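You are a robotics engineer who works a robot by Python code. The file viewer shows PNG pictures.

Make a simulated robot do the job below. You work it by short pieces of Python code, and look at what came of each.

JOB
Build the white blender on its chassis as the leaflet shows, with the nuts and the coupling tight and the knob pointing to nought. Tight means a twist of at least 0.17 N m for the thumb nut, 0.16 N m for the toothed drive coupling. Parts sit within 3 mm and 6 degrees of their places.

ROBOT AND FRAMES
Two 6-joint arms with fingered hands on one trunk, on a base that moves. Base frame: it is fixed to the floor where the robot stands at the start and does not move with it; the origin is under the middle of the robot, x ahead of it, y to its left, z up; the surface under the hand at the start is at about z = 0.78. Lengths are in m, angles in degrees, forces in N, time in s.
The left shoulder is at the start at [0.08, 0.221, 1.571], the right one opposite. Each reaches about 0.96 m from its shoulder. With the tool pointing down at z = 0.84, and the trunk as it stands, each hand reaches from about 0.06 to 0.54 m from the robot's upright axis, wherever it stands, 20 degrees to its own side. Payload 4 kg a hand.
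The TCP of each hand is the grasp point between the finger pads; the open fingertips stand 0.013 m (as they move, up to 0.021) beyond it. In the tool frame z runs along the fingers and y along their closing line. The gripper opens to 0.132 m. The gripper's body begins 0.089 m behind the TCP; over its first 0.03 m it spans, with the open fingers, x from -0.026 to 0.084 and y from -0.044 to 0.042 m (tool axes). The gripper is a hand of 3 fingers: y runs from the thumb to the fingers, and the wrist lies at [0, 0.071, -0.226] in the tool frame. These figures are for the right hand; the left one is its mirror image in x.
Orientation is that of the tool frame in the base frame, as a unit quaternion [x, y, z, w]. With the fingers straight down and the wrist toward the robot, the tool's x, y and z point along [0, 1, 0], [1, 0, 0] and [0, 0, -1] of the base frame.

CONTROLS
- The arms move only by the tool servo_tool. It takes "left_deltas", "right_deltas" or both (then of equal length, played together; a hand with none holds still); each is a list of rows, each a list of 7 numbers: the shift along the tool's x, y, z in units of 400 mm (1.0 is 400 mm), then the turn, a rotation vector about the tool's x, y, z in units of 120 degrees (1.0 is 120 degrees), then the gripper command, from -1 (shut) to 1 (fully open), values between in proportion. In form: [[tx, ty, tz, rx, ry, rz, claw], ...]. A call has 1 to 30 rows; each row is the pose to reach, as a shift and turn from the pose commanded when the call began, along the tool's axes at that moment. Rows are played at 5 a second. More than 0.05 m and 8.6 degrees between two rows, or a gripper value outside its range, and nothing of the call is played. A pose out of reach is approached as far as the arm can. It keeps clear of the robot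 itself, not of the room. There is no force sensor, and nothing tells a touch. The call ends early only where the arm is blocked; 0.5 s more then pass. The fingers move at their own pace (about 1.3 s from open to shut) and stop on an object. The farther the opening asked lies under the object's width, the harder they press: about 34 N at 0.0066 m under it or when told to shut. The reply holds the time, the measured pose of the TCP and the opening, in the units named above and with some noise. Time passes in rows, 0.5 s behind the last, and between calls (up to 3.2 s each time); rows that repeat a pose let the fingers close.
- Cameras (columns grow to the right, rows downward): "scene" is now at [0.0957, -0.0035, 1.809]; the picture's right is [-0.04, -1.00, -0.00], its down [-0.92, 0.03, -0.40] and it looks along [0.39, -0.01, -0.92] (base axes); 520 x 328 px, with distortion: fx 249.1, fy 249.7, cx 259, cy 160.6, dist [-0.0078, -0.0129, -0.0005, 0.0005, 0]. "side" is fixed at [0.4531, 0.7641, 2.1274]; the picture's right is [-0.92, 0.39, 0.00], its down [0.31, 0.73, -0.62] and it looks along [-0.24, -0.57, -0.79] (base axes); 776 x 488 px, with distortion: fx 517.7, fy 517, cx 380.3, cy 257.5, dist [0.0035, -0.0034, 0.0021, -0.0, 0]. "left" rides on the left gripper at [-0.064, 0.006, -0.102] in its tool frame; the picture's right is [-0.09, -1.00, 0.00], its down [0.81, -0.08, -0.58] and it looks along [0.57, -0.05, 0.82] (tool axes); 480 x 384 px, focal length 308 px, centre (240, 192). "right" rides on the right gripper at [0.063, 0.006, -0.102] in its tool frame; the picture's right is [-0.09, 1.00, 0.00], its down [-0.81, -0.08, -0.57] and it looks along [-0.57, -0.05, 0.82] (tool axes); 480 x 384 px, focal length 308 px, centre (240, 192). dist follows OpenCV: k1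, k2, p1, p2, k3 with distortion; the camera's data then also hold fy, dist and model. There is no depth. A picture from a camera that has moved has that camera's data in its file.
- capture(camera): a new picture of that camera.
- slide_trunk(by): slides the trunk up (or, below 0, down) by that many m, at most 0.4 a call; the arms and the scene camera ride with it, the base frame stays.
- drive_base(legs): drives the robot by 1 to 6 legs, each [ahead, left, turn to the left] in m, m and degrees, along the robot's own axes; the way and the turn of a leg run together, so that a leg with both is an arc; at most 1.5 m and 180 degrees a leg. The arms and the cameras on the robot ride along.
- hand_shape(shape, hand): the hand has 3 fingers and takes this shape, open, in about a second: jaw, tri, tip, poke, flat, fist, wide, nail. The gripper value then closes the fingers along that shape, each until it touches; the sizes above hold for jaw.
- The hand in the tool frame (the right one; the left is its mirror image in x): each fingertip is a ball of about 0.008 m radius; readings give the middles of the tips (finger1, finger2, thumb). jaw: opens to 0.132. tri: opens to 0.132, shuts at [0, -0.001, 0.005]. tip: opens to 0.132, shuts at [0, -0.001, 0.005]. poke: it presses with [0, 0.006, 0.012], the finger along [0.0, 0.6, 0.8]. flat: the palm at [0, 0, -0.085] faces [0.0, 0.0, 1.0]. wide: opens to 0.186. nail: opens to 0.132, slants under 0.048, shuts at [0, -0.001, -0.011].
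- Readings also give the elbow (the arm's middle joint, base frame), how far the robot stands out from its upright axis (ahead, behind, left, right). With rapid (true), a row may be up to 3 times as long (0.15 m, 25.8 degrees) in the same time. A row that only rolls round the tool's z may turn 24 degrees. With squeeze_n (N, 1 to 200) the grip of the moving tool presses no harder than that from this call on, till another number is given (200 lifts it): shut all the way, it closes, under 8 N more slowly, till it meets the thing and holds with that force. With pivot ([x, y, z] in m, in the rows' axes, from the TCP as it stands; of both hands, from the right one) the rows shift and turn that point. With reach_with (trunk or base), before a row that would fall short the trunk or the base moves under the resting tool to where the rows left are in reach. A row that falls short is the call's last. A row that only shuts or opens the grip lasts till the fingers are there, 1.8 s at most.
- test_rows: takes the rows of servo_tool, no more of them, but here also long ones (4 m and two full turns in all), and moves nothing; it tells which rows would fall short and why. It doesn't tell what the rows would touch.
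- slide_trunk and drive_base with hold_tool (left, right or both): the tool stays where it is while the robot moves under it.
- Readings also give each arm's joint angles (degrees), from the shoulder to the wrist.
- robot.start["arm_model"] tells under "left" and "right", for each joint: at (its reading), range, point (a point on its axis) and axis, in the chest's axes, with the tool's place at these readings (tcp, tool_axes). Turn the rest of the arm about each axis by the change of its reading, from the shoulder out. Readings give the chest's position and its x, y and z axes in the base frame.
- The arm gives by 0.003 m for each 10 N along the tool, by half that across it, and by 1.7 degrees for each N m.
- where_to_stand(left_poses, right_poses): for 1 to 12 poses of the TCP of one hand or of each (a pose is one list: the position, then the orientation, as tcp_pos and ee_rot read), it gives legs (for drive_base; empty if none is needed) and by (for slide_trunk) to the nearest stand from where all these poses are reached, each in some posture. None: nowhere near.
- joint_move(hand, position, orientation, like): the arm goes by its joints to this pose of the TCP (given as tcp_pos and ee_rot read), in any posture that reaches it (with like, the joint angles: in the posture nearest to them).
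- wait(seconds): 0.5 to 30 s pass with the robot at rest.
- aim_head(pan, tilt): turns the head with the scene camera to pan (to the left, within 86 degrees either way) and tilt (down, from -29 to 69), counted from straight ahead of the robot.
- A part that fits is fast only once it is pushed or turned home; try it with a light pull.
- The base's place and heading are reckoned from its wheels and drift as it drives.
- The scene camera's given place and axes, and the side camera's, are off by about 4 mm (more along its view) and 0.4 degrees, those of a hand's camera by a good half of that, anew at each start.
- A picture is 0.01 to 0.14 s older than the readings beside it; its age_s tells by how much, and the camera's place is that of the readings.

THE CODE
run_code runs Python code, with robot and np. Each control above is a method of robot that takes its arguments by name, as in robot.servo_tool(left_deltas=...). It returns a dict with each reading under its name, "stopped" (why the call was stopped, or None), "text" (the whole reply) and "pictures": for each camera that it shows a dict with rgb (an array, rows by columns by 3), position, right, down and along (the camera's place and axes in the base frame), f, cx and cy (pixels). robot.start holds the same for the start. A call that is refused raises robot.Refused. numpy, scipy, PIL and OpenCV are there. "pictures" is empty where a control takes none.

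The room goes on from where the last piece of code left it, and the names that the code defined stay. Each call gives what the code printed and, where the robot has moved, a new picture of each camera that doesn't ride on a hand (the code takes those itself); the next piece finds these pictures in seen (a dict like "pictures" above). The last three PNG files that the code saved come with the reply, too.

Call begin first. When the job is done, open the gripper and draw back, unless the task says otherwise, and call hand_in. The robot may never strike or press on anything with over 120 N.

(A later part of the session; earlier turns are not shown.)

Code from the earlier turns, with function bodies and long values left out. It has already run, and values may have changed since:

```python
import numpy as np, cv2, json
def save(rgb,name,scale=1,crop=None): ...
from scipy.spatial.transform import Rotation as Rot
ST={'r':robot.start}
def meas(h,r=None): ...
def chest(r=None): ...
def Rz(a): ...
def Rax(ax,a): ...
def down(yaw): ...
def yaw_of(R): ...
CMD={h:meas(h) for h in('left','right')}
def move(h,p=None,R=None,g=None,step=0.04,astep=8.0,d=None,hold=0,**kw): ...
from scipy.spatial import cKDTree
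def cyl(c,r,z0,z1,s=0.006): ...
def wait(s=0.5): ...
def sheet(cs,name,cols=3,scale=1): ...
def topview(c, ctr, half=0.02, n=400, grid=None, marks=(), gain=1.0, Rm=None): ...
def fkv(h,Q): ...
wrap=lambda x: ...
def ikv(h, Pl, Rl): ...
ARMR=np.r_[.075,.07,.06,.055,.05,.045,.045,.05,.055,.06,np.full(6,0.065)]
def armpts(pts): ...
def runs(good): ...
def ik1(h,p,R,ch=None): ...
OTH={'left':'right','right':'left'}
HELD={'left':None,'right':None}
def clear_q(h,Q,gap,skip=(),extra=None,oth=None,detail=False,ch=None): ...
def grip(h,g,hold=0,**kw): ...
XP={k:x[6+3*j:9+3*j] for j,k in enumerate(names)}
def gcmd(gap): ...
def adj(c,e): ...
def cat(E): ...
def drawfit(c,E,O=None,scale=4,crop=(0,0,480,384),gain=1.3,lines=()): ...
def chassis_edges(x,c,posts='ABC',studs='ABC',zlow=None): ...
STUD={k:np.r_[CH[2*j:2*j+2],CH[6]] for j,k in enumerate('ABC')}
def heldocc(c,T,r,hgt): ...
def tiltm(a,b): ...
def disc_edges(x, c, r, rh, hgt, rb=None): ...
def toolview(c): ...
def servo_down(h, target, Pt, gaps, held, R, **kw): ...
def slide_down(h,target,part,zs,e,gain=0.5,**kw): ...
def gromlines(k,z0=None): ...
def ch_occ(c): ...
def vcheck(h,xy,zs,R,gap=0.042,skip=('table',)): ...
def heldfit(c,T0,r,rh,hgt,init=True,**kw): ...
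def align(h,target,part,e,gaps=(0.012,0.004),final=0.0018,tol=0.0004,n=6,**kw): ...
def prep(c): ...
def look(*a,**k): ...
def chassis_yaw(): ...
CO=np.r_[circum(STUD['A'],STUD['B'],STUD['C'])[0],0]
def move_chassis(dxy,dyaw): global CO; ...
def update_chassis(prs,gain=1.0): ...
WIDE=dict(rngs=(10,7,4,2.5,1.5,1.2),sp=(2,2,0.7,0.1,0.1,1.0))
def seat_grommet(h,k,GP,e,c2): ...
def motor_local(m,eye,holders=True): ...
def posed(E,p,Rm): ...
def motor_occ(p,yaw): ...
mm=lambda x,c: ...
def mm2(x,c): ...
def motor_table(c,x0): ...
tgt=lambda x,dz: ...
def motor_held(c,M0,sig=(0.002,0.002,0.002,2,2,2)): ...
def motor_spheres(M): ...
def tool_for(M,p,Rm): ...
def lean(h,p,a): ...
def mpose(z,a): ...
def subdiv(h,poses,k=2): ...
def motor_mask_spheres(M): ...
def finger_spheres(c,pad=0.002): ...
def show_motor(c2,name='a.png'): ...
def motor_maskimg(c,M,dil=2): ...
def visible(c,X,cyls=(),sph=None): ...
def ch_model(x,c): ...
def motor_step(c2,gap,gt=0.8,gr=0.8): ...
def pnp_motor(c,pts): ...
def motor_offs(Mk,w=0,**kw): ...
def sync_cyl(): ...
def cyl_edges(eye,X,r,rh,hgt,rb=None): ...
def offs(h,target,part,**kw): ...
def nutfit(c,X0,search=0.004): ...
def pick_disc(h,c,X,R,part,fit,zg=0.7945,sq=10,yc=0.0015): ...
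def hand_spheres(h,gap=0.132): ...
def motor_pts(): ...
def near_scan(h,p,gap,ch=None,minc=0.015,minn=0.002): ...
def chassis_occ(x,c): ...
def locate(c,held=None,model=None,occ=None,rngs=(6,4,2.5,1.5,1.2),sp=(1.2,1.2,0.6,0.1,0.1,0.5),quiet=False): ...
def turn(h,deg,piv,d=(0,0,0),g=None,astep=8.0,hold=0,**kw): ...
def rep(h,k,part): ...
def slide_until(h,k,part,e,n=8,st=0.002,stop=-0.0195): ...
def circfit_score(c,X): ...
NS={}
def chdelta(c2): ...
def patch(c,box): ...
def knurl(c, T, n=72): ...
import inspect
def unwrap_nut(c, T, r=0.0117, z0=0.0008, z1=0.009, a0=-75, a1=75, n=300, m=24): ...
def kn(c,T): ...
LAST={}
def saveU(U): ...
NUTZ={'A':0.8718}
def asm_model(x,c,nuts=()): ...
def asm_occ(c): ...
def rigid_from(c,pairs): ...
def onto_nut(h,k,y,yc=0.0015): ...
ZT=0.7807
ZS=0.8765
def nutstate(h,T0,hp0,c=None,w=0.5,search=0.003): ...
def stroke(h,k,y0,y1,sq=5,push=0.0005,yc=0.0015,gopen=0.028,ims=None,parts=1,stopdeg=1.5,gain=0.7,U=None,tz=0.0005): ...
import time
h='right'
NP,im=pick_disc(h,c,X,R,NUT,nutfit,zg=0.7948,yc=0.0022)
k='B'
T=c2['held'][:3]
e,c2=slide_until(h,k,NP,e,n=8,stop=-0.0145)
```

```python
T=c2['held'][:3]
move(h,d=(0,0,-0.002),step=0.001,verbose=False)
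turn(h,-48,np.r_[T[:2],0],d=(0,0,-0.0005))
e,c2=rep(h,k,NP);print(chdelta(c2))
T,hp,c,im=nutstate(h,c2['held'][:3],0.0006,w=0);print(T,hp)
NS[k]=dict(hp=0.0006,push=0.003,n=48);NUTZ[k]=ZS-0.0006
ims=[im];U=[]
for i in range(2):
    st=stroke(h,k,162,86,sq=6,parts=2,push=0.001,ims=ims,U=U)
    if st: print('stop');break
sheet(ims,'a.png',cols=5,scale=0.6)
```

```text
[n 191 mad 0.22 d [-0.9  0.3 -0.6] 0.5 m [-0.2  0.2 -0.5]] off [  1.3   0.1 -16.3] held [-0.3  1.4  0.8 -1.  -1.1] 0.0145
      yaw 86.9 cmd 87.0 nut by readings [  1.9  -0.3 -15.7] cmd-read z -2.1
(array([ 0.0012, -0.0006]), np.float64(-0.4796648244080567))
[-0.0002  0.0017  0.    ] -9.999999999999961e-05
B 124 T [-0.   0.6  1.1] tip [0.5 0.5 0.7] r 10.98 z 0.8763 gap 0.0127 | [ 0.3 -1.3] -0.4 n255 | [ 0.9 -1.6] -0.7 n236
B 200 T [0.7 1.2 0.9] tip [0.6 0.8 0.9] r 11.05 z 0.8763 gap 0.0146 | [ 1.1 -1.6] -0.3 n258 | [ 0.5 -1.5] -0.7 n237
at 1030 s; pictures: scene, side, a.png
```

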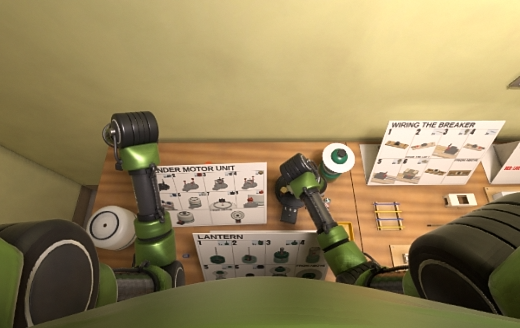

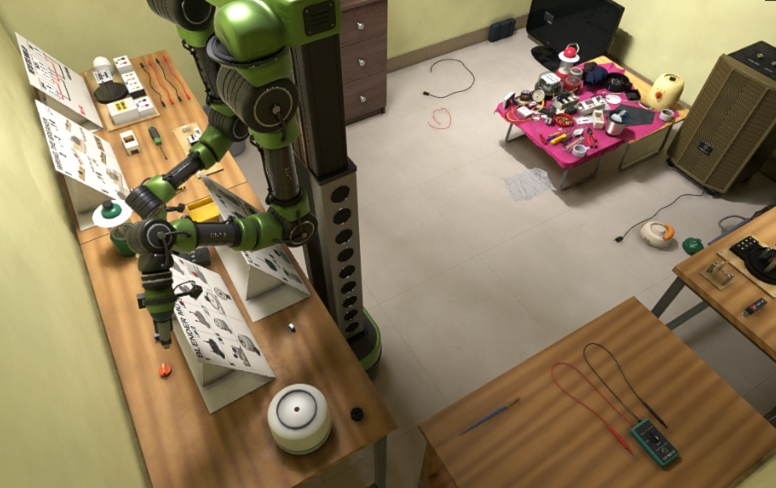

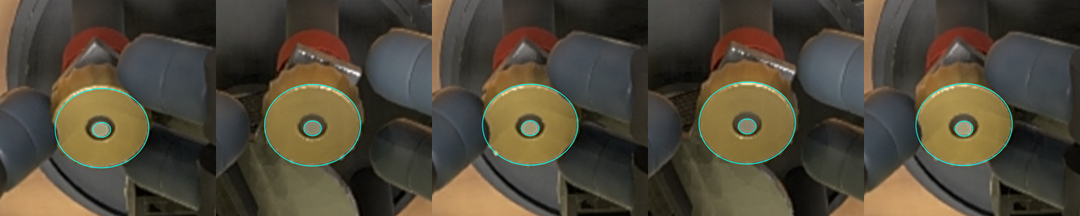

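```python
move_chassis(np.array([0.0008,-0.0012]),-0.4)
t0=time.time();ims=[];U=[]
for i in range(8):
    st=stroke(h,k,162,86,sq=5,parts=1,push=0.0007,ims=ims)
    if st: print('stop');break
    if time.time()-t0>200: break
print(time.time()-t0)
```

```text
chassis [ 0.6856 -0.425 ] yaw -5.92
B 276 T [0.  2.  1.4] tip [0.8 1. ] r 10.99 z 0.8758 gap 0.014 | [-0.1  0.2] -0.2 n234
B 352 T [-0.9  1.4  1. ] tip [0.9 1.1] r 11.06 z 0.8757 gap 0.0132 | [-0.6 -0.2] -0.3 n238
B 428 T [0.7 1.5 0.6] tip [1.1 1.4] r 11.02 z 0.8760 gap 0.0152 | [-1.2  0.3] -0.3 n243
B 504 T [-0.   1.7  0.8] tip [1.3 0.8] r 10.81 z 0.8761 gap 0.0134 | [-0.6 -0.5] 0.1 n237
B 580 T [-0.1  1.6  0.4] tip [1.5 1.7] r 10.99 z 0.8764 gap 0.0159 | [-0.   0.2] 0.0 n236
B 656 T [0.2 1.2 0.4] tip [1.7 2. ] r 10.99 z 0.8744 gap 0.013 | [-0.8  0.9] 0.0 n238
B 732 T [0.1 1.7 0. ] tip [2.1 2.3] r 11.03 z 0.8744 gap 0.0141 | [ 0.2 -0.4] 0.0 n238
B 808 T [-0.1  2.1  0.6] tip [2.4 2.5] r 11.00 z 0.8736 gap 0.0147 | [ 0.3 -0.2] -0.0 n231
186.1087930202484
at 1097 s; pictures: scene, side
```

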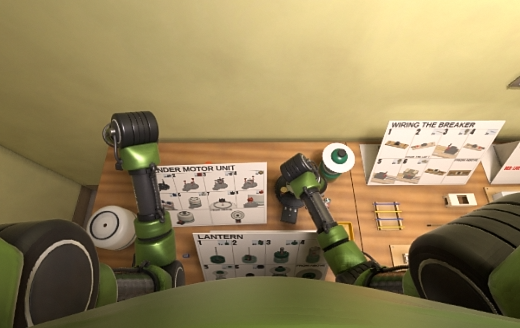

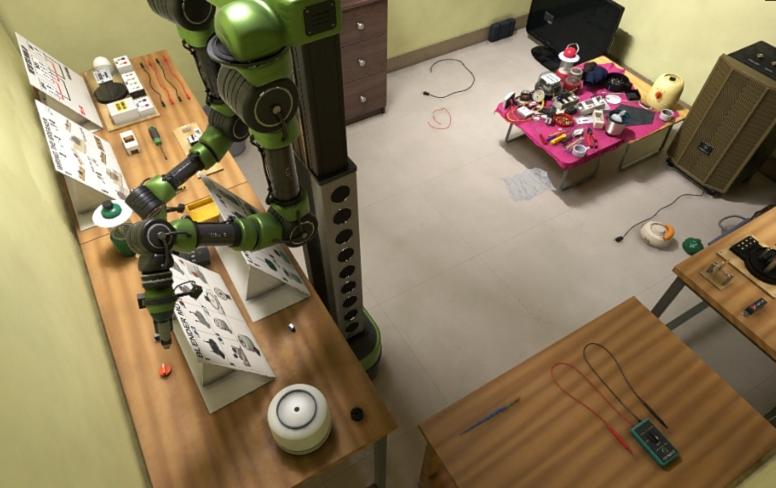

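```python
t0=time.time();ims=[];U=[]
for i in range(8):
    st=stroke(h,k,162,86,sq=5,parts=1 if NS[k]['hp']<0.0035 else 3,push=0.0005,ims=ims,tz=0.0008)
    if st: print('stop');break
    if time.time()-t0>200: break
print(time.time()-t0)
```

```text
B 884 T [0.5 1.5 0.6] tip [2.6 2.7] r 11.01 z 0.8746 gap 0.0138 | [0.1 0.8] 0.0 n230
B 960 T [0.3 2.2 1.2] tip [2.9 2.8] r 11.02 z 0.8746 gap 0.013 | [0.1 0.2] -0.0 n234
B 1036 T [-0.9  1.3  0.7] tip [2.9 3.1] r 11.05 z 0.8740 gap 0.0134 | [-0.9  0.3] 0.0 n236
B 1112 T [-0.6  1.5  0.4] tip [3.1 3.2] r 11.01 z 0.8725 gap 0.0109 | [ 0.4 -0.2] 0.0 n225
B 1188 T [-0.4  1.3  0.5] tip [3.3 3.5] r 11.03 z 0.8743 gap 0.0155 | [-0.2  0.3] 0.0 n235
B 1264 T [0.4 2.  1.6] tip [3.5 3.7] r 10.97 z 0.8735 gap 0.0148 | [-0.6 -0.2] -0.1 n235
B 1340 T [-0.8  1.7  1.8] tip [3.9 3.8 3.8 3.9] r 11.04 z 0.8746 gap 0.0138 | [-0.5 -1. ] 0.3 n247 | [-0.5 -0.2] 0.3 n261 | [-0.7  0.3] 0.1 n236
B 1416 T [-0.5  1.5  0.9] tip [3.9 3.9 4.  4.1] r 10.97 z 0.8740 gap 0.0134 | [-0.7 -0.1] 0.3 n249 | [-0.6  0.4] 0.2 n261 | [ 0.3 -0.1] 0.0 n238
218.28109765052795
at 1165 s; pictures: scene, side
```

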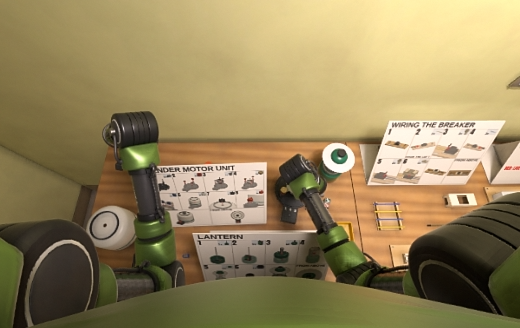

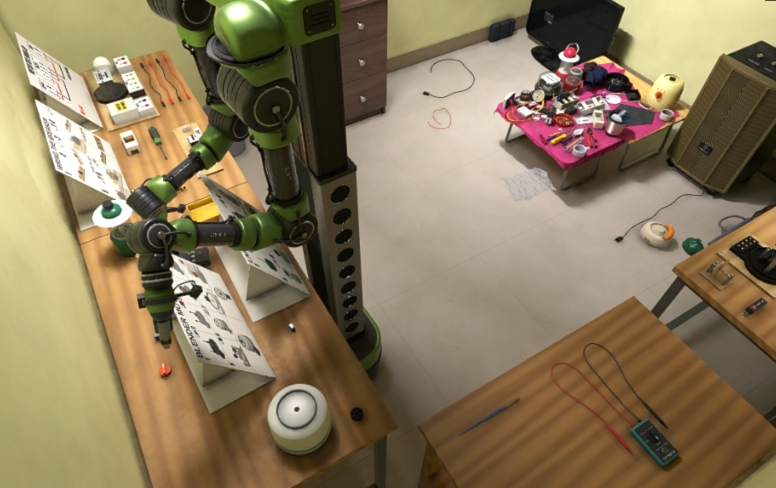

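```python
def kn(c,T):
    a0,a1=(-25,70) if c['h']=='left' else (-70,25)
    u=unwrap_nut(c,T,a0=a0,a1=a1,n=190,m=20,z0=0.001,z1=0.0105).astype(float).mean(2)
    u=u-u.mean();return np.clip(u/(u.std()+1e-6)*45+128,0,255).astype(np.uint8)
ims=[];U=[]
for i in range(2):
    st=stroke(h,k,162,86,sq=5,parts=4,push=0.0005,ims=ims,tz=0.0008)
    if st: print('stop');break
if not st:
    U=[];st=stroke(h,k,135,105,sq=5,parts=6,ims=ims,U=U,tz=0.0008)
    a=U[0];save(np.dstack([a]*3),'u.png',scale=3)
```

```text
B 1492 T [0.1 1.4 0.4] tip [4.2 4.1 4.1 3.3 3.5] r 10.85 z 0.8725 gap 0.0133 | [-0.4 -0.1] 0.3 n235 | [-0.5 -0.2] 0.3 n253 | [-0.8 -0.2] 0.0 n263 | [-0.6 -0.2] -0.1 n235
B 1568 T [-0.4  1.9  1.5] tip [4.4 4.2 4.1 4.1 3.5] r 10.91 z 0.8731 gap 0.0122 | [-0.2 -0.4] 0.2 n245 | [0.1 0.1] 0.2 n253 | [-1.   0.2] -0.0 n259 | [0.3 0.6] -0.1 n233
B 1598 T [-0.1  1.6  1.1] tip [4.3 4.2 4.3 4.2 4.1 4.2 4.2] r 11.05 z 0.8728 gap 0.0143 | [-0.3 -0.2] 0.1 n253 | [0.  0.4] 0.2 n254 | [-0.1  0.8] 0.2 n257 | [-0.2 -0.3] -0.0 n261 | [-0.5  0.4] 0.0 n254 | [-0.1  0.5] 0.0 n257
at 1198 s; pictures: scene, side, u.png
```

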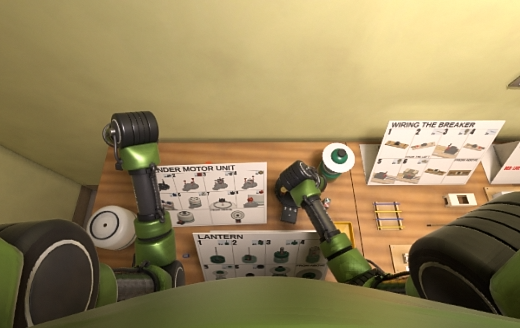

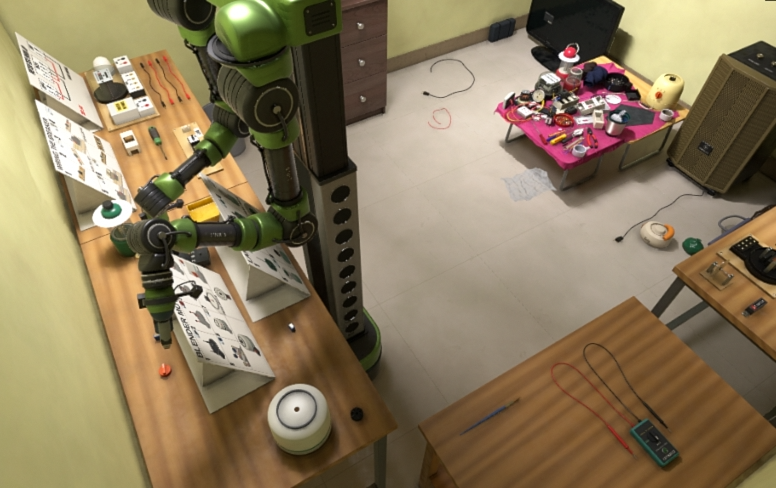

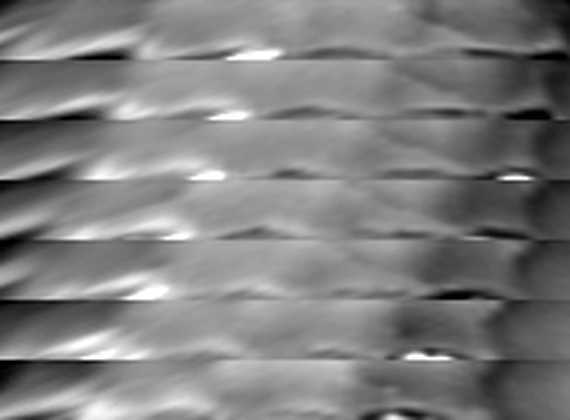

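```python
def rlag(h,n=5):
    E=[]
    for i in range(n):
        wait(0.5);p,R=meas(h);E.append(np.r_[np.degrees(Rot.from_matrix(R@CMD[h][1].T).as_rotvec()),(p-CMD[h][0])*1000])
    return np.mean(E,0),np.std(E,0)
def regrip(h,k,y0,yc=0.0015,tz=0.0008,gopen=0.028,gain=0.7):
    S=NS[k];grip(h,gcmd(gopen));turn(h,wrap(y0-yaw_of(CMD[h][1])),[0,yc,0],d=(0,0,S.get('push',0)));S['push']=0;T=np.array([0,yc,0])
    for i in range(3):
        T,hp,c,im=nutstate(h,T,S['hp'],w=0 if i==0 else 0.5);e=T-[0,yc,tz]
        if np.linalg.norm(e[:2])>0.005: raise RuntimeError('far %s'%T)
        if np.linalg.norm(e[:2])<0.0008 and abs(e[2])<0.001: break
        move(h,d=CMD[h][1]@(gain*e),verbose=False);T=T-gain*e
    return T,hp
def twist(h,k,T,n,step,U=None,stopdeg=1.5,nl=4):
    S=NS[k];T2=T;out=[]
    for j in range(n):
        turn(h,step,np.r_[T[:2],0]);m,s=rlag(h,nl)
        T2,hp2,c,im2=nutstate(h,T2,S['hp'],w=0)
        if U is not None: U.append(kn(c,T2))
        c2=locate(c,(T2,0.0117,0.014),quiet=True,rngs=(12,8,4,2),sp=(3,3,0.7,0.1,0.1,2.0));d,dy=chdelta(c2);LAST['c2']=c2;out.append(m[2])
        print(f"yaw {yaw_of(CMD[h][1]):.0f} lag {m[2]:.2f}+-{s[2]:.2f} tilt {np.round(m[:2],2)} dp {np.round(m[3:],1)} tip {hp2*1000:.1f} gap {ST['r'][h+'_finger_gap']} ch {np.round(d*1000,1)} {dy:.1f} n{c2['O'][2].sum()}")
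        if abs(dy)>stopdeg or np.linalg.norm(d)>0.0035: print('chassis moves');break
    return out
T,hp=regrip(h,k,150)
print('open');L0=twist(h,k,T,4,-7)
T,hp=regrip(h,k,150);grip(h,-1,hold=1,squeeze_n=5);U=[]
print('5N');L5=twist(h,k,T,4,-7,U)
```

```text
open
yaw 143 lag -0.13+-0.00 tilt [-0.21 -0.1 ] dp [ 3.5 -0.7  0.7] tip 4.2 gap 0.027 ch [ 0.6 -0. ] 0.1 n255
yaw 136 lag 0.26+-0.00 tilt [-0.21 -0.09] dp [ 3.7 -0.7  1.9] tip 4.2 gap 0.027 ch [0.9 0.2] 0.2 n260
yaw 129 lag -0.10+-0.00 tilt [-0.11 -0.04] dp [ 3.7 -1.   2.2] tip 4.1 gap 0.027 ch [ 0.5 -0.1] 0.2 n260
yaw 122 lag -0.06+-0.00 tilt [-0.28  0.16] dp [ 2.  -1.5  1.7] tip 4.2 gap 0.027 ch [-0.  0.] 0.2 n262
5N
yaw 143 lag -0.02+-0.00 tilt [-0.05  0.1 ] dp [ 1.7 -1.2  0.1] tip 4.1 gap 0.0142 ch [-0.3 -0.6] 0.2 n242
yaw 136 lag 0.16+-0.00 tilt [0.11 0.04] dp [ 2.  -1.2  0.1] tip 4.0 gap 0.0135 ch [-0.1  0.2] 0.2 n251
yaw 129 lag 0.37+-0.00 tilt [0.09 0.09] dp [ 2.3 -1.1 -0.3] tip 4.1 gap 0.0134 ch [0.1 0.2] 0.3 n252
yaw 122 lag 0.16+-0.00 tilt [ 0.03 -0.11] dp [ 2.  -1.1 -0. ] tip 4.1 gap 0.0131 ch [0.5 0.7] 0.2 n255
at 1231 s; pictures: scene, side
```

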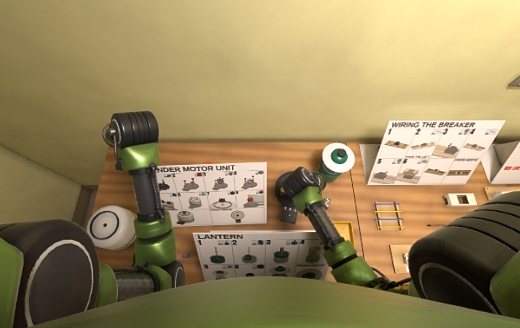

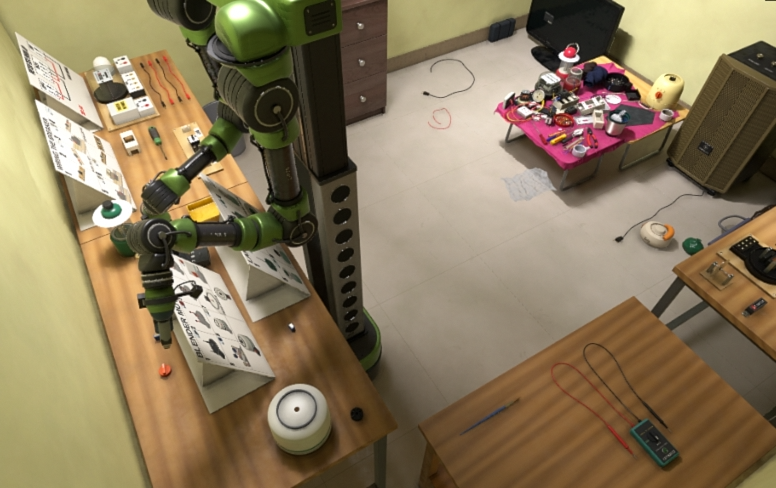

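```python
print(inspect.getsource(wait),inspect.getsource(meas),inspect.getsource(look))
for i in range(4):
    r=robot.wait(seconds=0.5);print(r['right_ee_rot'] if 'right_ee_rot' in r else [k_ for k_ in r], r.get('right_tcp_pos'), r.get('right_joint_angles',r.get('right joints')))
print([k_ for k_ in r])
```

```text
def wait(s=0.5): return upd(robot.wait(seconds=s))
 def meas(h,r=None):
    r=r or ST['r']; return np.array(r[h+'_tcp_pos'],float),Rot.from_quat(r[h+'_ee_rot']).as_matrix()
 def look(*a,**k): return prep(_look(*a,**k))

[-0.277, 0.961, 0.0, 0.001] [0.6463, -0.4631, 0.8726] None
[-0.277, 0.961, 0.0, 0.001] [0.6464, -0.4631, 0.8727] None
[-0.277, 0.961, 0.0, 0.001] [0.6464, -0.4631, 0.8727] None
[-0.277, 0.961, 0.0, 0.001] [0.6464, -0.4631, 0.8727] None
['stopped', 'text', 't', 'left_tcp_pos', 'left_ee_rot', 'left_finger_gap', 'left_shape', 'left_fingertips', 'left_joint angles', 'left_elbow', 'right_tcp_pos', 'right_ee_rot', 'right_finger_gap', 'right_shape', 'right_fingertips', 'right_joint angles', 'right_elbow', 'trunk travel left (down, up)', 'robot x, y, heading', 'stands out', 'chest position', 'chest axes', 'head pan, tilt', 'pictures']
at 1233 s; pictures: scene, side
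```

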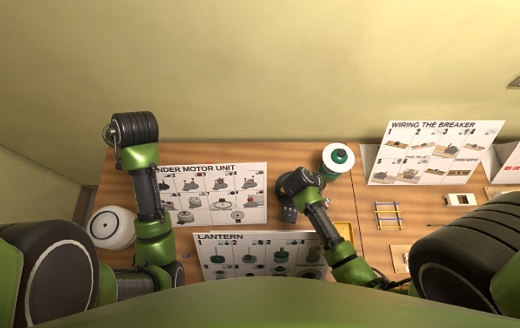

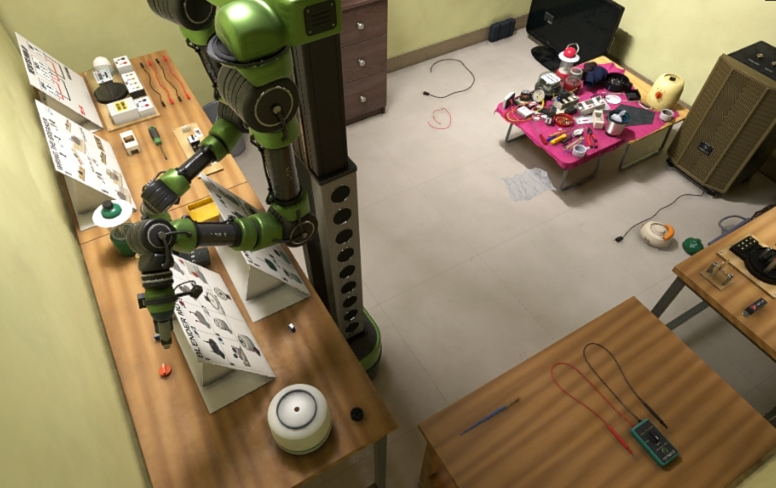

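```python
def twist(h,k,T,n,step,U=None,stopdeg=1.2,d=(0,0,0),quiet=False):
    S=NS[k];T2=T;out=[]
    for j in range(n):
        turn(h,step,np.r_[T[:2],0],d=d if j==0 else (0,0,0));p,R=meas(h);m=np.r_[np.degrees(Rot.from_matrix(R@CMD[h][1].T).as_rotvec()),(p-CMD[h][0])*1000]
        T2,hp2,c,im2=nutstate(h,T2,S['hp'],w=0.5)
        if U is not None: U.append(kn(c,T2))
        c2=locate(c,(T2,0.0117,0.014),quiet=True,rngs=(12,8,4,2,1.2),sp=(3,3,0.7,0.1,0.1,2.0));dd,dy=chdelta(c2);LAST['c2']=c2
        lc=np.degrees(Rot.from_matrix(c2['tR']@CMD[h][1].T).as_rotvec()[2]);out.append((m[2],lc))
        if not quiet: print(f"yaw {yaw_of(CMD[h][1]):.0f} lag {m[2]:.2f} cam {lc:.2f} dp {np.round(m[3:],1)} T {np.round(T2*1000,1)} tip {hp2*1000:.1f} gap {ST['r'][h+'_finger_gap']} ch {np.round(dd*1000,1)} {dy:.1f} n{c2['O'][2].sum()}")
        if abs(dy)>stopdeg or np.linalg.norm(dd)>0.0035: print('chassis moves');break
    print('mean lag',np.round(np.mean(out,0),2));return out
def showU(U,scale=2): a=np.vstack(U);save(np.dstack([a]*3),'u.png',scale=scale)
T,hp=regrip(h,k,150);print('open');L0=twist(h,k,T,8,-3,quiet=True)
T,hp=regrip(h,k,150);grip(h,-1,hold=1,squeeze_n=12);U=[]
L=twist(h,k,T,8,-3,U);showU(U,3)
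```

```text
open
mean lag [ 0.13 -0.13]
yaw 147 lag 0.23 cam -0.15 dp [ 1.5 -0.8  0.2] T [-0.5  2.3  1. ] tip 4.1 gap 0.0166 ch [0.  1.2] 0.3 n217
yaw 144 lag 0.00 cam -0.12 dp [ 1.5 -0.6  0.1] T [-0.3  2.1  0.7] tip 4.2 gap 0.0166 ch [-0.3  0.4] 0.2 n226
yaw 141 lag 0.08 cam 0.01 dp [ 1.4 -0.7  0.3] T [-1.   2.3  2. ] tip 4.1 gap 0.0159 ch [-0.4  0.7] 0.1 n230
yaw 138 lag 0.41 cam 0.05 dp [ 1.3 -1.   0.4] T [-1.   2.2  1.7] tip 4.1 gap 0.0158 ch [0.1 0.8] 0.2 n237
yaw 135 lag 0.43 cam 0.07 dp [ 1.7 -0.9  0.5] T [-0.4  2.6  1.6] tip 4.1 gap 0.0155 ch [1.  0.1] 0.2 n238
yaw 132 lag 0.20 cam -0.18 dp [ 2.1 -1.9  0.2] T [-0.6  1.6  1.3] tip 3.8 gap 0.0154 ch [ 0.3 -0.2] 0.2 n242
yaw 129 lag 0.37 cam 0.03 dp [ 1.9 -2.   0.2] T [-0.8  2.5  1.7] tip 4.0 gap 0.0154 ch [-0.   0.7] 0.2 n239
yaw 126 lag 0.36 cam -0.18 dp [ 2.  -2.2  0.2] T [-0.6  2.7  1.3] tip 4.0 gap 0.0151 ch [-0.2  0.5] 0.3 n238
mean lag [ 0.26 -0.06]
at 1260 s; pictures: scene, side, u.png
```

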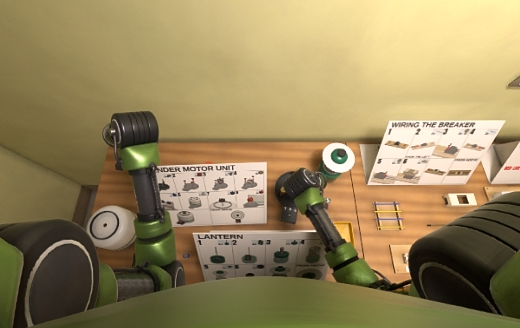

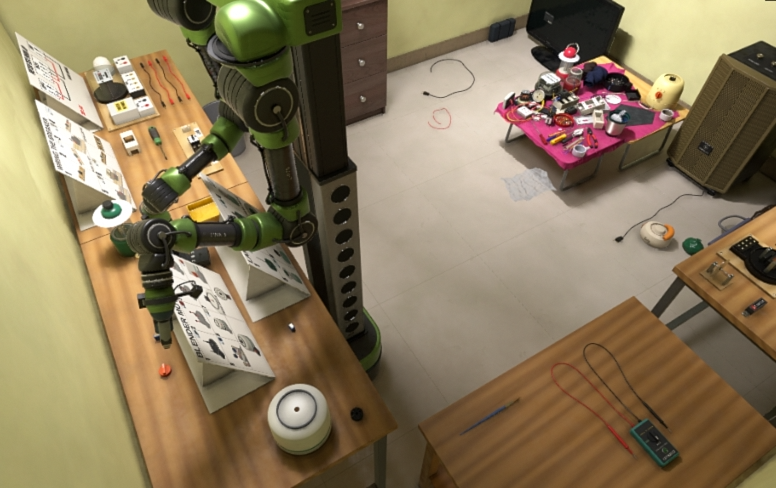

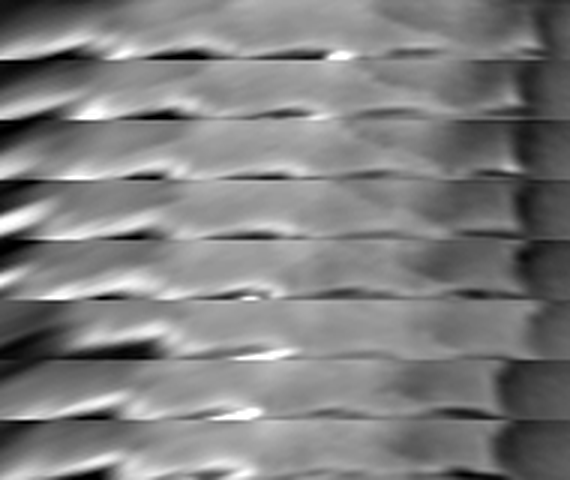

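```python
T,hp=regrip(h,k,150,tz=0.0);grip(h,-1,hold=1,squeeze_n=25);U=[];print(ST['r'][h+'_fingertips'])
L=twist(h,k,T,8,-3,U);showU(U,3);print(ST['r'][h+'_fingertips'])
```

```text
[[0.0117, 0.0133, 0.0044], [-0.0118, 0.0129, 0.0046], [0.0001, -0.0151, 0.0042]]
yaw 147 lag 0.13 cam -0.01 dp [ 3.2 -1.5 -0.4] T [ 0.1  2.1 -0.1] tip 4.1 gap 0.0136 ch [0.2 0.4] 0.2 n213
yaw 144 lag 0.26 cam -0.22 dp [ 2.4 -2.5 -0.3] T [-0.5  1.8  0.2] tip 4.2 gap 0.0135 ch [-0.1 -0.1] 0.2 n223
yaw 141 lag 0.44 cam 0.07 dp [ 1.8 -2.1 -1.2] T [-0.2  1.7 -0.8] tip 4.0 gap 0.0136 ch [0.1 0.8] 0.2 n232
yaw 138 lag 0.05 cam 0.46 dp [ 1.2 -0.9  0.5] T [-1.1  1.7  0.2] tip 4.1 gap 0.0135 ch [0.5 1.3] -0.4 n238
yaw 135 lag 0.28 cam 0.49 dp [ 1.2 -0.8  0.5] T [-1.2  1.6  0.4] tip 4.1 gap 0.0135 ch [0.  1.1] -0.3 n234
yaw 132 lag 0.09 cam 0.51 dp [ 1.  -0.4  0.5] T [-1.1  1.5  0.4] tip 4.1 gap 0.0137 ch [0.1 1.7] -0.5 n237
yaw 129 lag 0.41 cam 0.70 dp [ 1.1 -0.6  0.7] T [-1.4  1.6  0.7] tip 4.0 gap 0.0137 ch [-0.1  1.6] -0.4 n237
yaw 126 lag 0.22 cam 0.58 dp [ 1.5 -0.4  0.7] T [-1.7  1.8  0.4] tip 3.3 gap 0.0137 ch [2.2 1.4] -0.4 n241
mean lag [0.24 0.32]
[[0.0117, 0.0129, 0.0036], [-0.0118, 0.0138, 0.0051], [0.0002, -0.0148, 0.0046]]
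at 1275 s; pictures: scene, side, u.png
```

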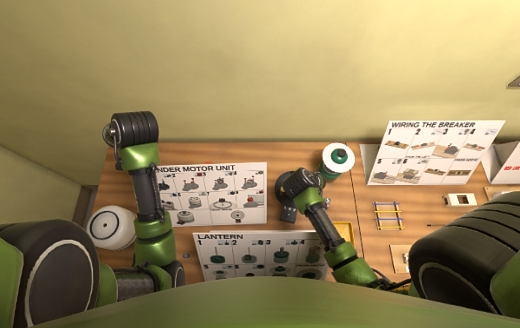

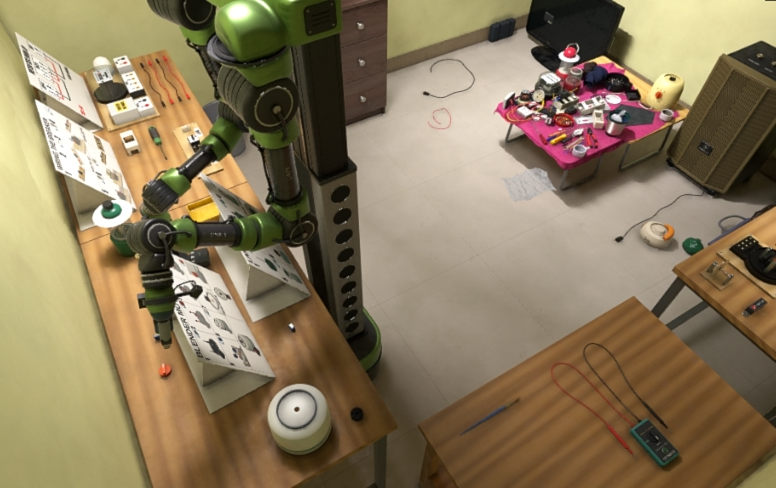

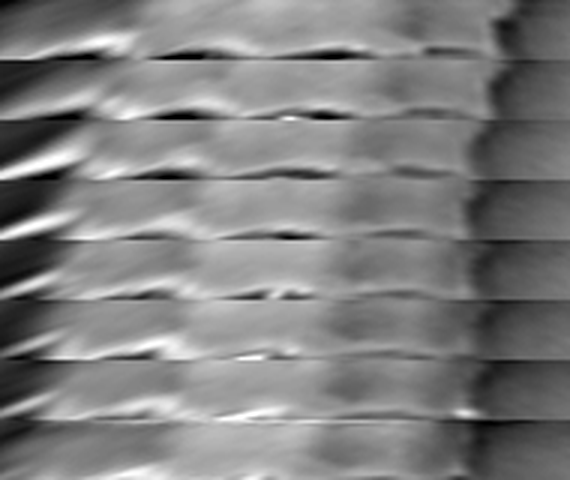

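```python
grip(h,gcmd(0.028))
print(CO,chassis_yaw(),XP['K'],STUD)
```

```text
[ 0.6856 -0.425   0.    ] -5.91602366060914 [ 0.5713 -0.4132  0.8204] {'A': array([ 0.6537, -0.3793,  0.8768]), 'B': array([ 0.645 , -0.4631,  0.8768]), 'C': array([ 0.741 , -0.4307,  0.8768])}
at 1276 s; pictures: scene, side
```

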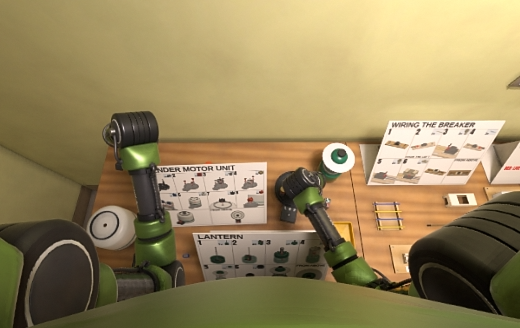

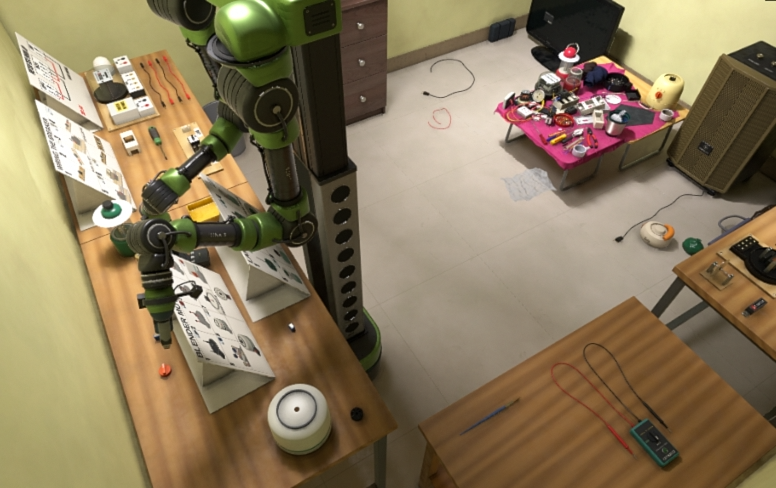

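```python
def cfg_spheres(h,p,R,gap):
    q,m=ik1(h,p,R);H=hand_spheres(h,gap);cp,cR=chest()
    return np.vstack([H[:,:3]@R.T+p,armpts(fkv(h,q[None])[2])[0]@cR.T+cp]),np.r_[H[:,3],ARMR]
def loc(u,v,z): return np.r_[CO[:2],0]+Rz(chassis_yaw())@[u,v,z]
def asm_pts():
    L=[motor_pts()]
    for k_ in 'ABC': L+=[cyl(STUD[k_][:2],0.012,0.79,0.877,0.004)]
    L+=[cyl(CO[:2],0.035,0.80,0.858,0.004),cyl(XP['K'][:2],0.003,0.812,0.821,0.003)]
    return np.vstack(L)
ORI=[(0,0,y) for y in range(-180,180,15)]+[(t,a,y) for t in(12,24,36,48) for a in range(0,360,20) for y in range(-180,180,15)]
def oriR(t,a,y): return (Rax((-np.sin(np.radians(a)),np.cos(np.radians(a)),0),t) if t else np.eye(3))@down(y)   # wrist leans toward azimuth a
ORR=np.array([oriR(*o) for o in ORI])
def holder_cands(h,P,gap=0.0,minc=0.012,pts=None):
    cp,cR=chest();p=P+[0,0,0.008]-ORR@[0,0,0.005];Q,ok,mg=ikv(h,(p-cp)@cR,cR.T@ORR);i=np.where(mg>5)[0]
    if not len(i): return []
    c=clear_q(h,Q[i],gap,('table','chassis','box','shaft'));H=hand_spheres(h,gap);X=np.einsum('nij,kj->nki',ORR[i],H[:,:3])+p[i,None]
    dn=(cKDTree(asm_pts() if pts is None else pts).query(X)[0]-H[:,3]).min(1);g=(c>minc)&(dn>0.003)
    return [(ORI[j],p[j],ORR[j],c[n],dn[n]) for n,j in enumerate(i) if g[n]]
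PP={'boxL':loc(-0.128,0.018,0.8118),'boxR':loc(-0.128,-0.018,0.8118)}
for a in(45,70,95,-45,-70,-95): PP['fl%d'%a]=loc(0.064*np.cos(np.radians(a)),0.064*np.sin(np.radians(a)),0.79)
HC={(h_,n):holder_cands(h_,P) for h_ in('left','right') for n,P in PP.items()}
print({k_:len(v) for k_,v in HC.items()})
for h_ in('left','right'):
    for k_ in 'ABC': print(h_,k_,runs(near_scan(h_,np.r_[STUD[k_][:2],0.873],0.03)))
```

```text
{('left', 'boxL'): 41, ('left', 'boxR'): 46, ('left', 'fl45'): 0, ('left', 'fl70'): 0, ('left', 'fl95'): 0, ('left', 'fl-45'): 0, ('left', 'fl-70'): 0, ('left', 'fl-95'): 0, ('right', 'boxL'): 18, ('right', 'boxR'): 12, ('right', 'fl45'): 45, ('right', 'fl70'): 52, ('right', 'fl95'): 13, ('right', 'fl-45'): 1, ('right', 'fl-70'): 0, ('right', 'fl-95'): 1}
left A [(-140, -90)]
left B [(-115, -40), (75, 125), (140, 170)]
left C [(-155, -115), (40, 135), (175, 175)]
right A [(-140, -90), (-180, -160)]
right B [(-115, -40), (75, 170)]
right C [(-155, -35), (65, 140), (175, 175)]
at 1276 s; pictures: none, as the robot has not moved
```

```python
def pairs(hw,X,yaws,hh,names,span=30,top=4,gap=0.03):
    res=[]
    W={y:cfg_spheres(hw,np.array(X)-down(y)[:,1]*0.0015,down(y),gap) for y in yaws}
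    for n in names:
        for o,p,R,c,dn in HC[(hh,n)]:
            S,r=cfg_spheres(hh,p,R,0.0)
            dd=np.array([(np.linalg.norm(S[:,None]-W[y][0][None],axis=-1)-r[:,None]-W[y][1][None]).min() for y in yaws])
            m=span//5+1
            for i in range(len(yaws)-m+1):
                if yaws[i+m-1]-yaws[i]==span: res.append((round(min(dd[i:i+m].min(),c+0.005),3),n,o,(yaws[i],yaws[i+m-1]),round(dd[i:i+m].min(),3),round(c,3),round(dn,3)))
    res.sort(key=lambda r:-r[0]);return res[:top]
YR={('left','A'):[(-140,-90)],('left','B'):[(-115,-40),(75,125),(140,170)],('left','C'):[(-155,-115),(40,135)],('right','A'):[(-140,-90)],('right','B'):[(-115,-40),(75,170)],('right','C'):[(-155,-35),(65,140)]}
for (hw,k_),rr in YR.items():
    yaws=[y for a,b in rr for y in range(a,b+1,5)];hh=OTH[hw]
    print(hw,k_)
    for r in pairs(hw,np.r_[STUD[k_][:2],0.873],yaws,hh,list(PP),top=3): print('   ',r)
```

```text
left A
    (np.float64(0.018), 'boxR', (48, 260, -105), (-140, -110), np.float64(0.045), np.float64(0.013), np.float64(0.008))
    (np.float64(0.018), 'boxR', (48, 260, -105), (-135, -105), np.float64(0.045), np.float64(0.013), np.float64(0.008))
    (np.float64(0.018), 'boxR', (48, 260, -105), (-130, -100), np.float64(0.045), np.float64(0.013), np.float64(0.008))
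left B
    (np.float64(0.018), 'boxR', (48, 260, -105), (-70, -40), np.float64(0.018), np.float64(0.013), np.float64(0.008))
    (np.float64(0.018), 'boxR', (48, 260, -105), (140, 170), np.float64(0.022), np.float64(0.013), np.float64(0.008))
    (np.float64(0.017), 'boxR', (48, 260, -105), (95, 125), np.float64(0.017), np.float64(0.013), np.float64(0.008))
left C
    (np.float64(0.02), 'boxL', (12, 260, 45), (40, 70), np.float64(0.026), np.float64(0.015), np.float64(0.005))
    (np.float64(0.02), 'boxL', (12, 260, 45), (45, 75), np.float64(0.022), np.float64(0.015), np.float64(0.005))
    (np.float64(0.02), 'boxL', (12, 280, 60), (40, 70), np.float64(0.02), np.float64(0.016), np.float64(0.008))
right A
    (np.float64(0.003), 'boxL', (36, 100, -45), (-120, -90), np.float64(0.003), np.float64(0.012), np.float64(0.006))
    (np.float64(0.002), 'boxL', (36, 100, -45), (-125, -95), np.float64(0.002), np.float64(0.012), np.float64(0.006))
    (np.float64(0.0), 'boxL', (36, 100, -45), (-130, -100), np.float64(0.0), np.float64(0.012), np.float64(0.006))
right B
    (np.float64(0.029), 'boxL', (24, 100, -45), (-115, -85), np.float64(0.032), np.float64(0.024), np.float64(0.005))
    (np.float64(0.029), 'boxL', (24, 100, -45), (-110, -80), np.float64(0.031), np.float64(0.024), np.float64(0.005))
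    (np.float64(0.028), 'boxL', (24, 100, -45), (-105, -75), np.float64(0.028), np.float64(0.024), np.float64(0.005))
right C
    (np.float64(0.036), 'boxL', (12, 300, 75), (-115, -85), np.float64(0.038), np.float64(0.031), np.float64(0.004))
    (np.float64(0.036), 'boxL', (12, 300, 75), (-110, -80), np.float64(0.041), np.float64(0.031), np.float64(0.004))
    (np.float64(0.036), 'boxL', (12, 300, 75), (-105, -75), np.float64(0.044), np.float64(0.031), np.float64(0.004))
at 1276 s; pictures: none, as the robot has not moved
```

```python
def pair_clear(hh,p,R,hw,X,yaws,gap=0.03):
    S,r=cfg_spheres(hh,p,R,0.0);o=[]
    for y in yaws:
        W=cfg_spheres(hw,np.array(X)-down(y)[:,1]*0.0015,down(y),gap);o.append((y,int(1000*(np.linalg.norm(S[:,None]-W[0][None],axis=-1)-r[:,None]-W[1][None]).min())))
    return o
for o,p,R,c,dn in HC[('left','boxL')]:
    if c>0.018:
        b=pair_clear('left',p,R,'right',np.r_[STUD['B'][:2],0.873],[-110,-90,-70,-50,80,100,120,140,160]);cc=pair_clear('left',p,R,'right',np.r_[STUD['C'][:2],0.873],[-130,-100,-70,-40,70,100,130])
        print(o,round(c,3),round(dn,3),[x[1] for x in b],[x[1] for x in cc])
```

```text
(0, 0, 60) 0.02 0.008 [5, -10, -26, -27, -26, -38, -39, -33, -18] [52, 71, 70, 47, 20, 0, -10]
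(12, 0, -60) 0.03 0.004 [-82, -81, -81, -82, -92, -92, -94, -92, -90] [-45, -22, -10, -4, -29, -41, -53]
(12, 40, -60) 0.026 0.006 [-50, -48, -48, -48, -96, -107, -105, -93, -82] [-29, -5, 5, 5, -23, -35, -49]
(12, 60, -60) 0.025 0.007 [-35, -33, -32, -32, -81, -94, -99, -90, -76] [-16, 4, 14, 12, -24, -36, -50]
(12, 60, -45) 0.029 0.003 [-29, -28, -28, -29, -88, -94, -87, -73, -61] [-17, 2, 12, 15, -25, -40, -53]
(12, 80, -60) 0.025 0.007 [-23, -20, -18, -18, -68, -84, -95, -92, -78] [-6, 12, 21, 16, -23, -36, -49]
(12, 80, -45) 0.03 0.004 [-19, -17, -16, -17, -77, -90, -91, -79, -63] [-3, 18, 27, 24, -22, -37, -49]
(12, 100, -60) 0.025 0.007 [-15, -10, -7, -6, -57, -69, -83, -88, -78] [-1, 17, 22, 16, -20, -30, -42]
(12, 100, -45) 0.022 0.004 [-12, -9, -8, -7, -63, -79, -88, -82, -68] [3, 22, 30, 24, -20, -34, -47]
(12, 260, 60) 0.023 0.008 [1, 1, -5, -19, -50, -64, -75, -71, -55] [19, 39, 43, 36, -10, -24, -36]
(12, 280, 45) 0.019 0.005 [-19, -20, -20, -20, -75, -87, -87, -75, -59] [0, 21, 31, 27, -21, -37, -49]
(12, 280, 60) 0.027 0.008 [-8, -8, -8, -23, -59, -73, -78, -69, -53] [14, 34, 43, 36, -14, -29, -42]
(12, 280, 75) 0.027 0.004 [-1, -14, -23, -35, -46, -61, -71, -66, -49] [25, 45, 50, 40, -6, -21, -33]
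(12, 300, 45) 0.022 0.005 [-22, -22, -22, -22, -80, -84, -77, -62, -47] [-6, 12, 19, 20, -22, -40, -53]
(12, 300, 60) 0.026 0.008 [-12, -13, -14, -24, -66, -75, -72, -60, -43] [10, 30, 38, 37, -15, -34, -46]
(12, 300, 75) 0.031 0.004 [-9, -20, -25, -27, -52, -67, -70, -58, -40] [25, 46, 54, 32, -6, -24, -34]
(12, 340, -60) 0.025 0.003 [-97, -95, -93, -90, -82, -84, -88, -97, -95] [-42, -23, -11, -4, -36, -46, -53]
(24, 20, -60) 0.018 0.005 [-45, -45, -46, -51, -86, -86, -71, -52, -47] [-61, -50, -42, -41, -52, -54, -68]
(24, 100, -60) 0.02 0.007 [29, 32, 24, 18, -31, -48, -56, -51, -34] [43, 63, 65, 58, 7, -7, -18]
(24, 100, -45) 0.024 0.005 [32, 33, 25, 20, -34, -49, -52, -41, -22] [48, 68, 73, 67, 11, -8, -18]
(24, 260, 60) 0.018 0.008 [-30, -20, -17, -16, -54, -61, -75, -89, -92] [-15, 2, 5, 3, -24, -31, -40]
(24, 280, 60) 0.024 0.007 [-47, -43, -42, -42, -77, -88, -99, -101, -93] [-24, -5, 4, 3, -23, -32, -46]
(24, 340, -165) 0.023 0.004 [-46, -36, -37, -40, -50, -58, -72, -88, -98] [-25, -8, -2, -4, -22, -27, -36]
(36, 320, -180) 0.038 0.006 [-81, -69, -58, -56, -60, -69, -70, -76, -87] [-32, -18, -9, -6, -28, -37, -42]
(36, 320, -165) 0.039 0.006 [-77, -67, -56, -53, -66, -75, -79, -90, -84] [-32, -18, -14, -15, -44, -54, -58]
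at 1276 s; pictures: none, as the robot has not moved
```

```python
h='right'
grip(h,gcmd(0.032));move(h,d=(0,0,0.05),step=0.012,verbose=False);HELD[h]=None
c=look(h);c2=locate(c,**WIDE);update_chassis([(c,c2)]);c2=locate(c)
Rm=Rz(chassis_yaw())
tv=topview(c2,loc(-0.11,0,0.8118),half=0.05,n=500,grid=0.01,gain=1.8,Rm=Rm)
sheet([tv],'a.png',cols=1)
```

```text
[n 270 mad 0.26 d [-1.1 -1.5 -0.6] 0.5 m [-0.   0.2  0.1]]shift mm [[1.4, 1.4]] yaw [-0.45]
chassis [ 0.6871 -0.4236] yaw -6.37
[n 269 mad 0.24 d [ 0.   0.2 -0.5] 0.0 m [0.  0.2 0.1]]def topview(c,ctr,half=0.02,n=400,grid=None,marks=(),gain=1.0,Rm=None):
    # picture laid on the level plane through ctr; up = +x, left = +y
    t=(np.arange(n)+.5)/n*2*half-half; a,b=np.meshgrid(-t,-t)
    L=np.stack([b,a,0*a],-1)
    if Rm is not None: L=L@Rm.T
    X=L+np.array(ctr); uv=pj(c,X).astype(np.float32)-.5
    im=cv2.remap(c['rgb'],uv[...,0],uv[...,1],cv2.INTER_CUBIC); im=np.clip(255*(im/255.)**(1/gain),0,255).astype(np.uint8).copy()
at 1279 s; pictures: scene, side, a.png
```

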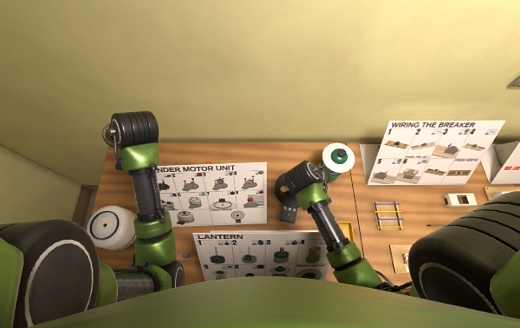

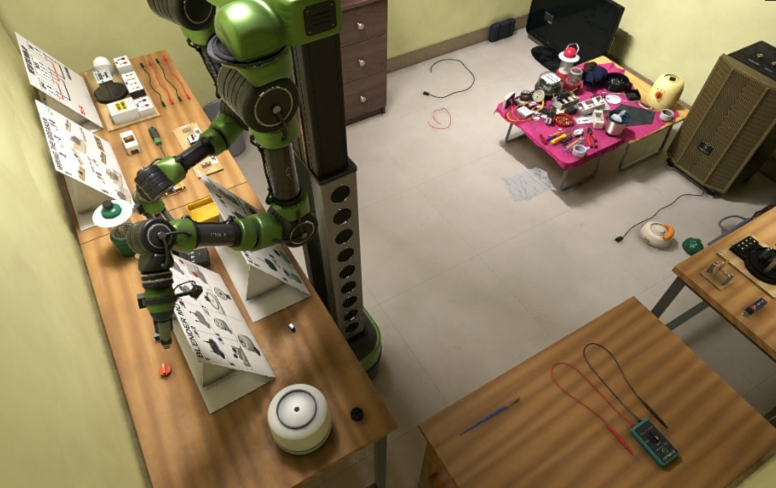

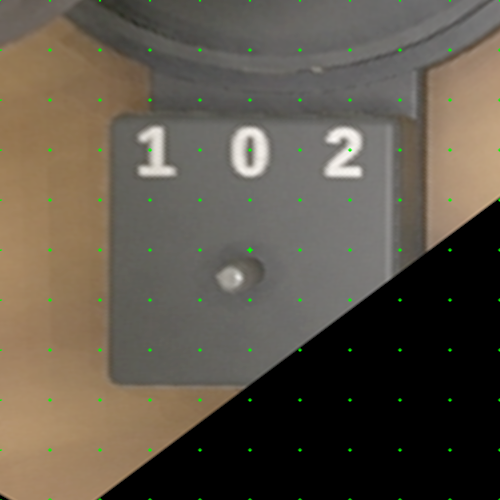

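```python
def balls(h): 
    s=1 if h=='right' else -1
    return np.array([[0.012*s,0.008,0.005],[-0.012*s,0.008,0.005],[0,-0.009,0.004]])
def press_pose(h,o,u,v,z=0.8118):
    R=oriR(*o);B=balls(h)@R.T;i=B[:,2].argmin();p=loc(u,v,z+0.008)-B[i]
    Rm=Rz(chassis_yaw());print('balls local',np.round(((p+B-np.r_[CO[:2],0])@Rm-[0,0,z+0.008])*1000,1).tolist())
    H=hand_spheres(h,0);X=H[:,:3]@R.T+p;print('near',round((cKDTree(asm_pts()).query(X)[0]-H[:,3]).min(),4),'shaftK',round((cKDTree(cyl(XP['K'][:2],0.003,0.812,0.821,0.002)).query(X)[0]-H[:,3]).min(),4))
    for dz in(0,0.02,0.05):
        q,m=ik1(h,p+[0,0,dz],R);print('  ',dz,round(m),clear_q(h,q[None],0,('table','chassis','box','shaft'),detail=True),np.round(q))
    return p,R
pL,RL=press_pose('left',(24,100,-45),-0.118,0.019)
pL,RL=press_pose('left',(24,100,-45),-0.122,0.020)
print(pair_clear('left',pL,RL,'right',np.r_[STUD['B'][:2],0.873],[-115,-100,-85,-70,-55]),runs(near_scan('right',np.r_[STUD['B'][:2],0.873],0.03)))
```

```text
balls local [[-112.6, 0.3, 7.6], [-97.3, 18.0, 2.0], [-118.0, 19.0, 0.0]]
near -0.0021 shaftK -0.0021
   0 18 (0.013, 'fixed', (0, 27)) [-50.   4.   0.  71.  10. -97. -10.]
   0.02 14 (0.023, 'fixed', (0, 28)) [ -50.    3.    0.   76.   11. -101.   -9.]
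   0.05 9 (0.037, 'fixed', (0, 27)) [ -50.    2.    0.   83.   11. -106.   -8.]
balls local [[-116.6, 1.3, 7.6], [-101.3, 19.0, 2.0], [-122.0, 20.0, 0.0]]
near -0.0021 shaftK -0.0021
   0 18 (0.015, 'fixed', (0, 27)) [-50.   3.   0.  72.  11. -97.  -9.]
   0.02 14 (0.025, 'fixed', (0, 28)) [ -50.    2.    0.   77.   11. -101.   -9.]
   0.05 9 (0.039, 'fixed', (0, 27)) [ -50.    1.    0.   84.   11. -106.   -8.]
[(-115, 24), (-100, 26), (-85, 21), (-70, 14), (-55, 9)] [(-120, -40), (75, 170)]
at 1279 s; pictures: none, as the robot has not moved
```

```python
def box_dist(X,r):
    L=(X-np.r_[CO[:2],0])@Rz(chassis_yaw());e=np.abs(L-[-0.110,0,0.796])-[0.027,0.0285,0.0158]
    return np.linalg.norm(np.maximum(e,0),axis=-1)+np.minimum(e.max(-1),0)-r
ORI2=[(0,0,y) for y in range(-180,180,10)]+[(t,a,y) for t in(10,18,26,34,42,50) for a in range(0,360,15) for y in range(-180,180,10)]
ORR2=np.array([oriR(*o) for o in ORI2])
def block_cands(h,side=1,u=-0.122,z=0.803,minc=0.012,pts=None,skip=('table','chassis','box','shaft')):
    cp,cR=chest();Rm=Rz(chassis_yaw());B=np.einsum('nij,kj->nki',ORR2,balls(h));out=[]
    for ib in range(3):
        p=loc(u,side*(0.0285+0.008),z)-B[:,ib]
        Bw=p[:,None]+B;good=(box_dist(Bw,0.008).min(1)>-0.0003)&(Bw[...,2].min(1)>ZT+0.008+0.005)
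        i=np.where(good)[0]
        Q,ok,mg=ikv(h,(p[i]-cp)@cR,cR.T@ORR2[i]);j=mg>5;i=i[j];Q=Q[j]
        if not len(i): continue
        c=clear_q(h,Q,0,skip);H=hand_spheres(h,0);X=np.einsum('nij,kj->nki',ORR2[i],H[:,:3])+p[i,None]
        dn=(cKDTree(asm_pts() if pts is None else pts).query(X)[0]-H[:,3]).min(1);db=box_dist(X,H[:,3]).min(1);g=(c>minc)&(dn>0.005)&(db>-0.0015)
        out+=[(ORI2[j]+(ib,),p[j],ORR2[j],c[n],dn[n]) for n,j in enumerate(i) if g[n]]
    return out
HC[('left','blk')]=block_cands('left');HC[('left','blk2')]=block_cands('left',u=-0.10);HC[('right','blk')]=block_cands('right');print([len(HC[x]) for x in (('left','blk'),('left','blk2'),('right','blk'))])
for hw,k_ in(('right','B'),('right','C'),('right','A'),('left','A')):
    yaws=[y for a,b in YR[(hw,k_)] for y in range(a,b+1,5)];hh=OTH[hw];print(hw,k_)
    for r in pairs(hw,np.r_[STUD[k_][:2],0.873],yaws,hh,['blk','blk2'] if hh=='left' else ['blk'],span=40,top=3): print('   ',[float(x) if isinstance(x,np.floating) else x for x in r])
```

```text
[33, 15, 3]
right B
    [0.021, 'blk', (10, 165, 0, 0), (-115, -75), 0.023, 0.016, 0.025]
    [0.021, 'blk', (10, 165, 0, 0), (-110, -70), 0.023, 0.016, 0.025]
    [0.021, 'blk', (10, 165, 0, 0), (-105, -65), 0.023, 0.016, 0.025]
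right C
    [0.032, 'blk2', (10, 210, 0, 0), (-75, -35), 0.032, 0.029, 0.014]
    [0.031, 'blk2', (10, 210, 0, 0), (-80, -40), 0.031, 0.029, 0.014]
    [0.03, 'blk2', (10, 195, 0, 0), (-105, -65), 0.032, 0.025, 0.015]
right A
    [-0.038, 'blk2', (18, 165, 0, 0), (-130, -90), -0.038, 0.013, 0.024]
    [-0.041, 'blk2', (18, 165, 0, 0), (-135, -95), -0.041, 0.013, 0.024]
    [-0.043, 'blk', (10, 150, 0, 0), (-130, -90), -0.043, 0.012, 0.026]
left A
    [-0.082, 'blk', (10, 285, 30, 1), (-130, -90), -0.082, 0.013, 0.026]
    [-0.084, 'blk', (10, 285, 30, 1), (-135, -95), -0.084, 0.013, 0.026]
    [-0.085, 'blk', (10, 285, 30, 1), (-140, -100), -0.085, 0.013, 0.026]
at 1279 s; pictures: none, as the robot has not moved
```

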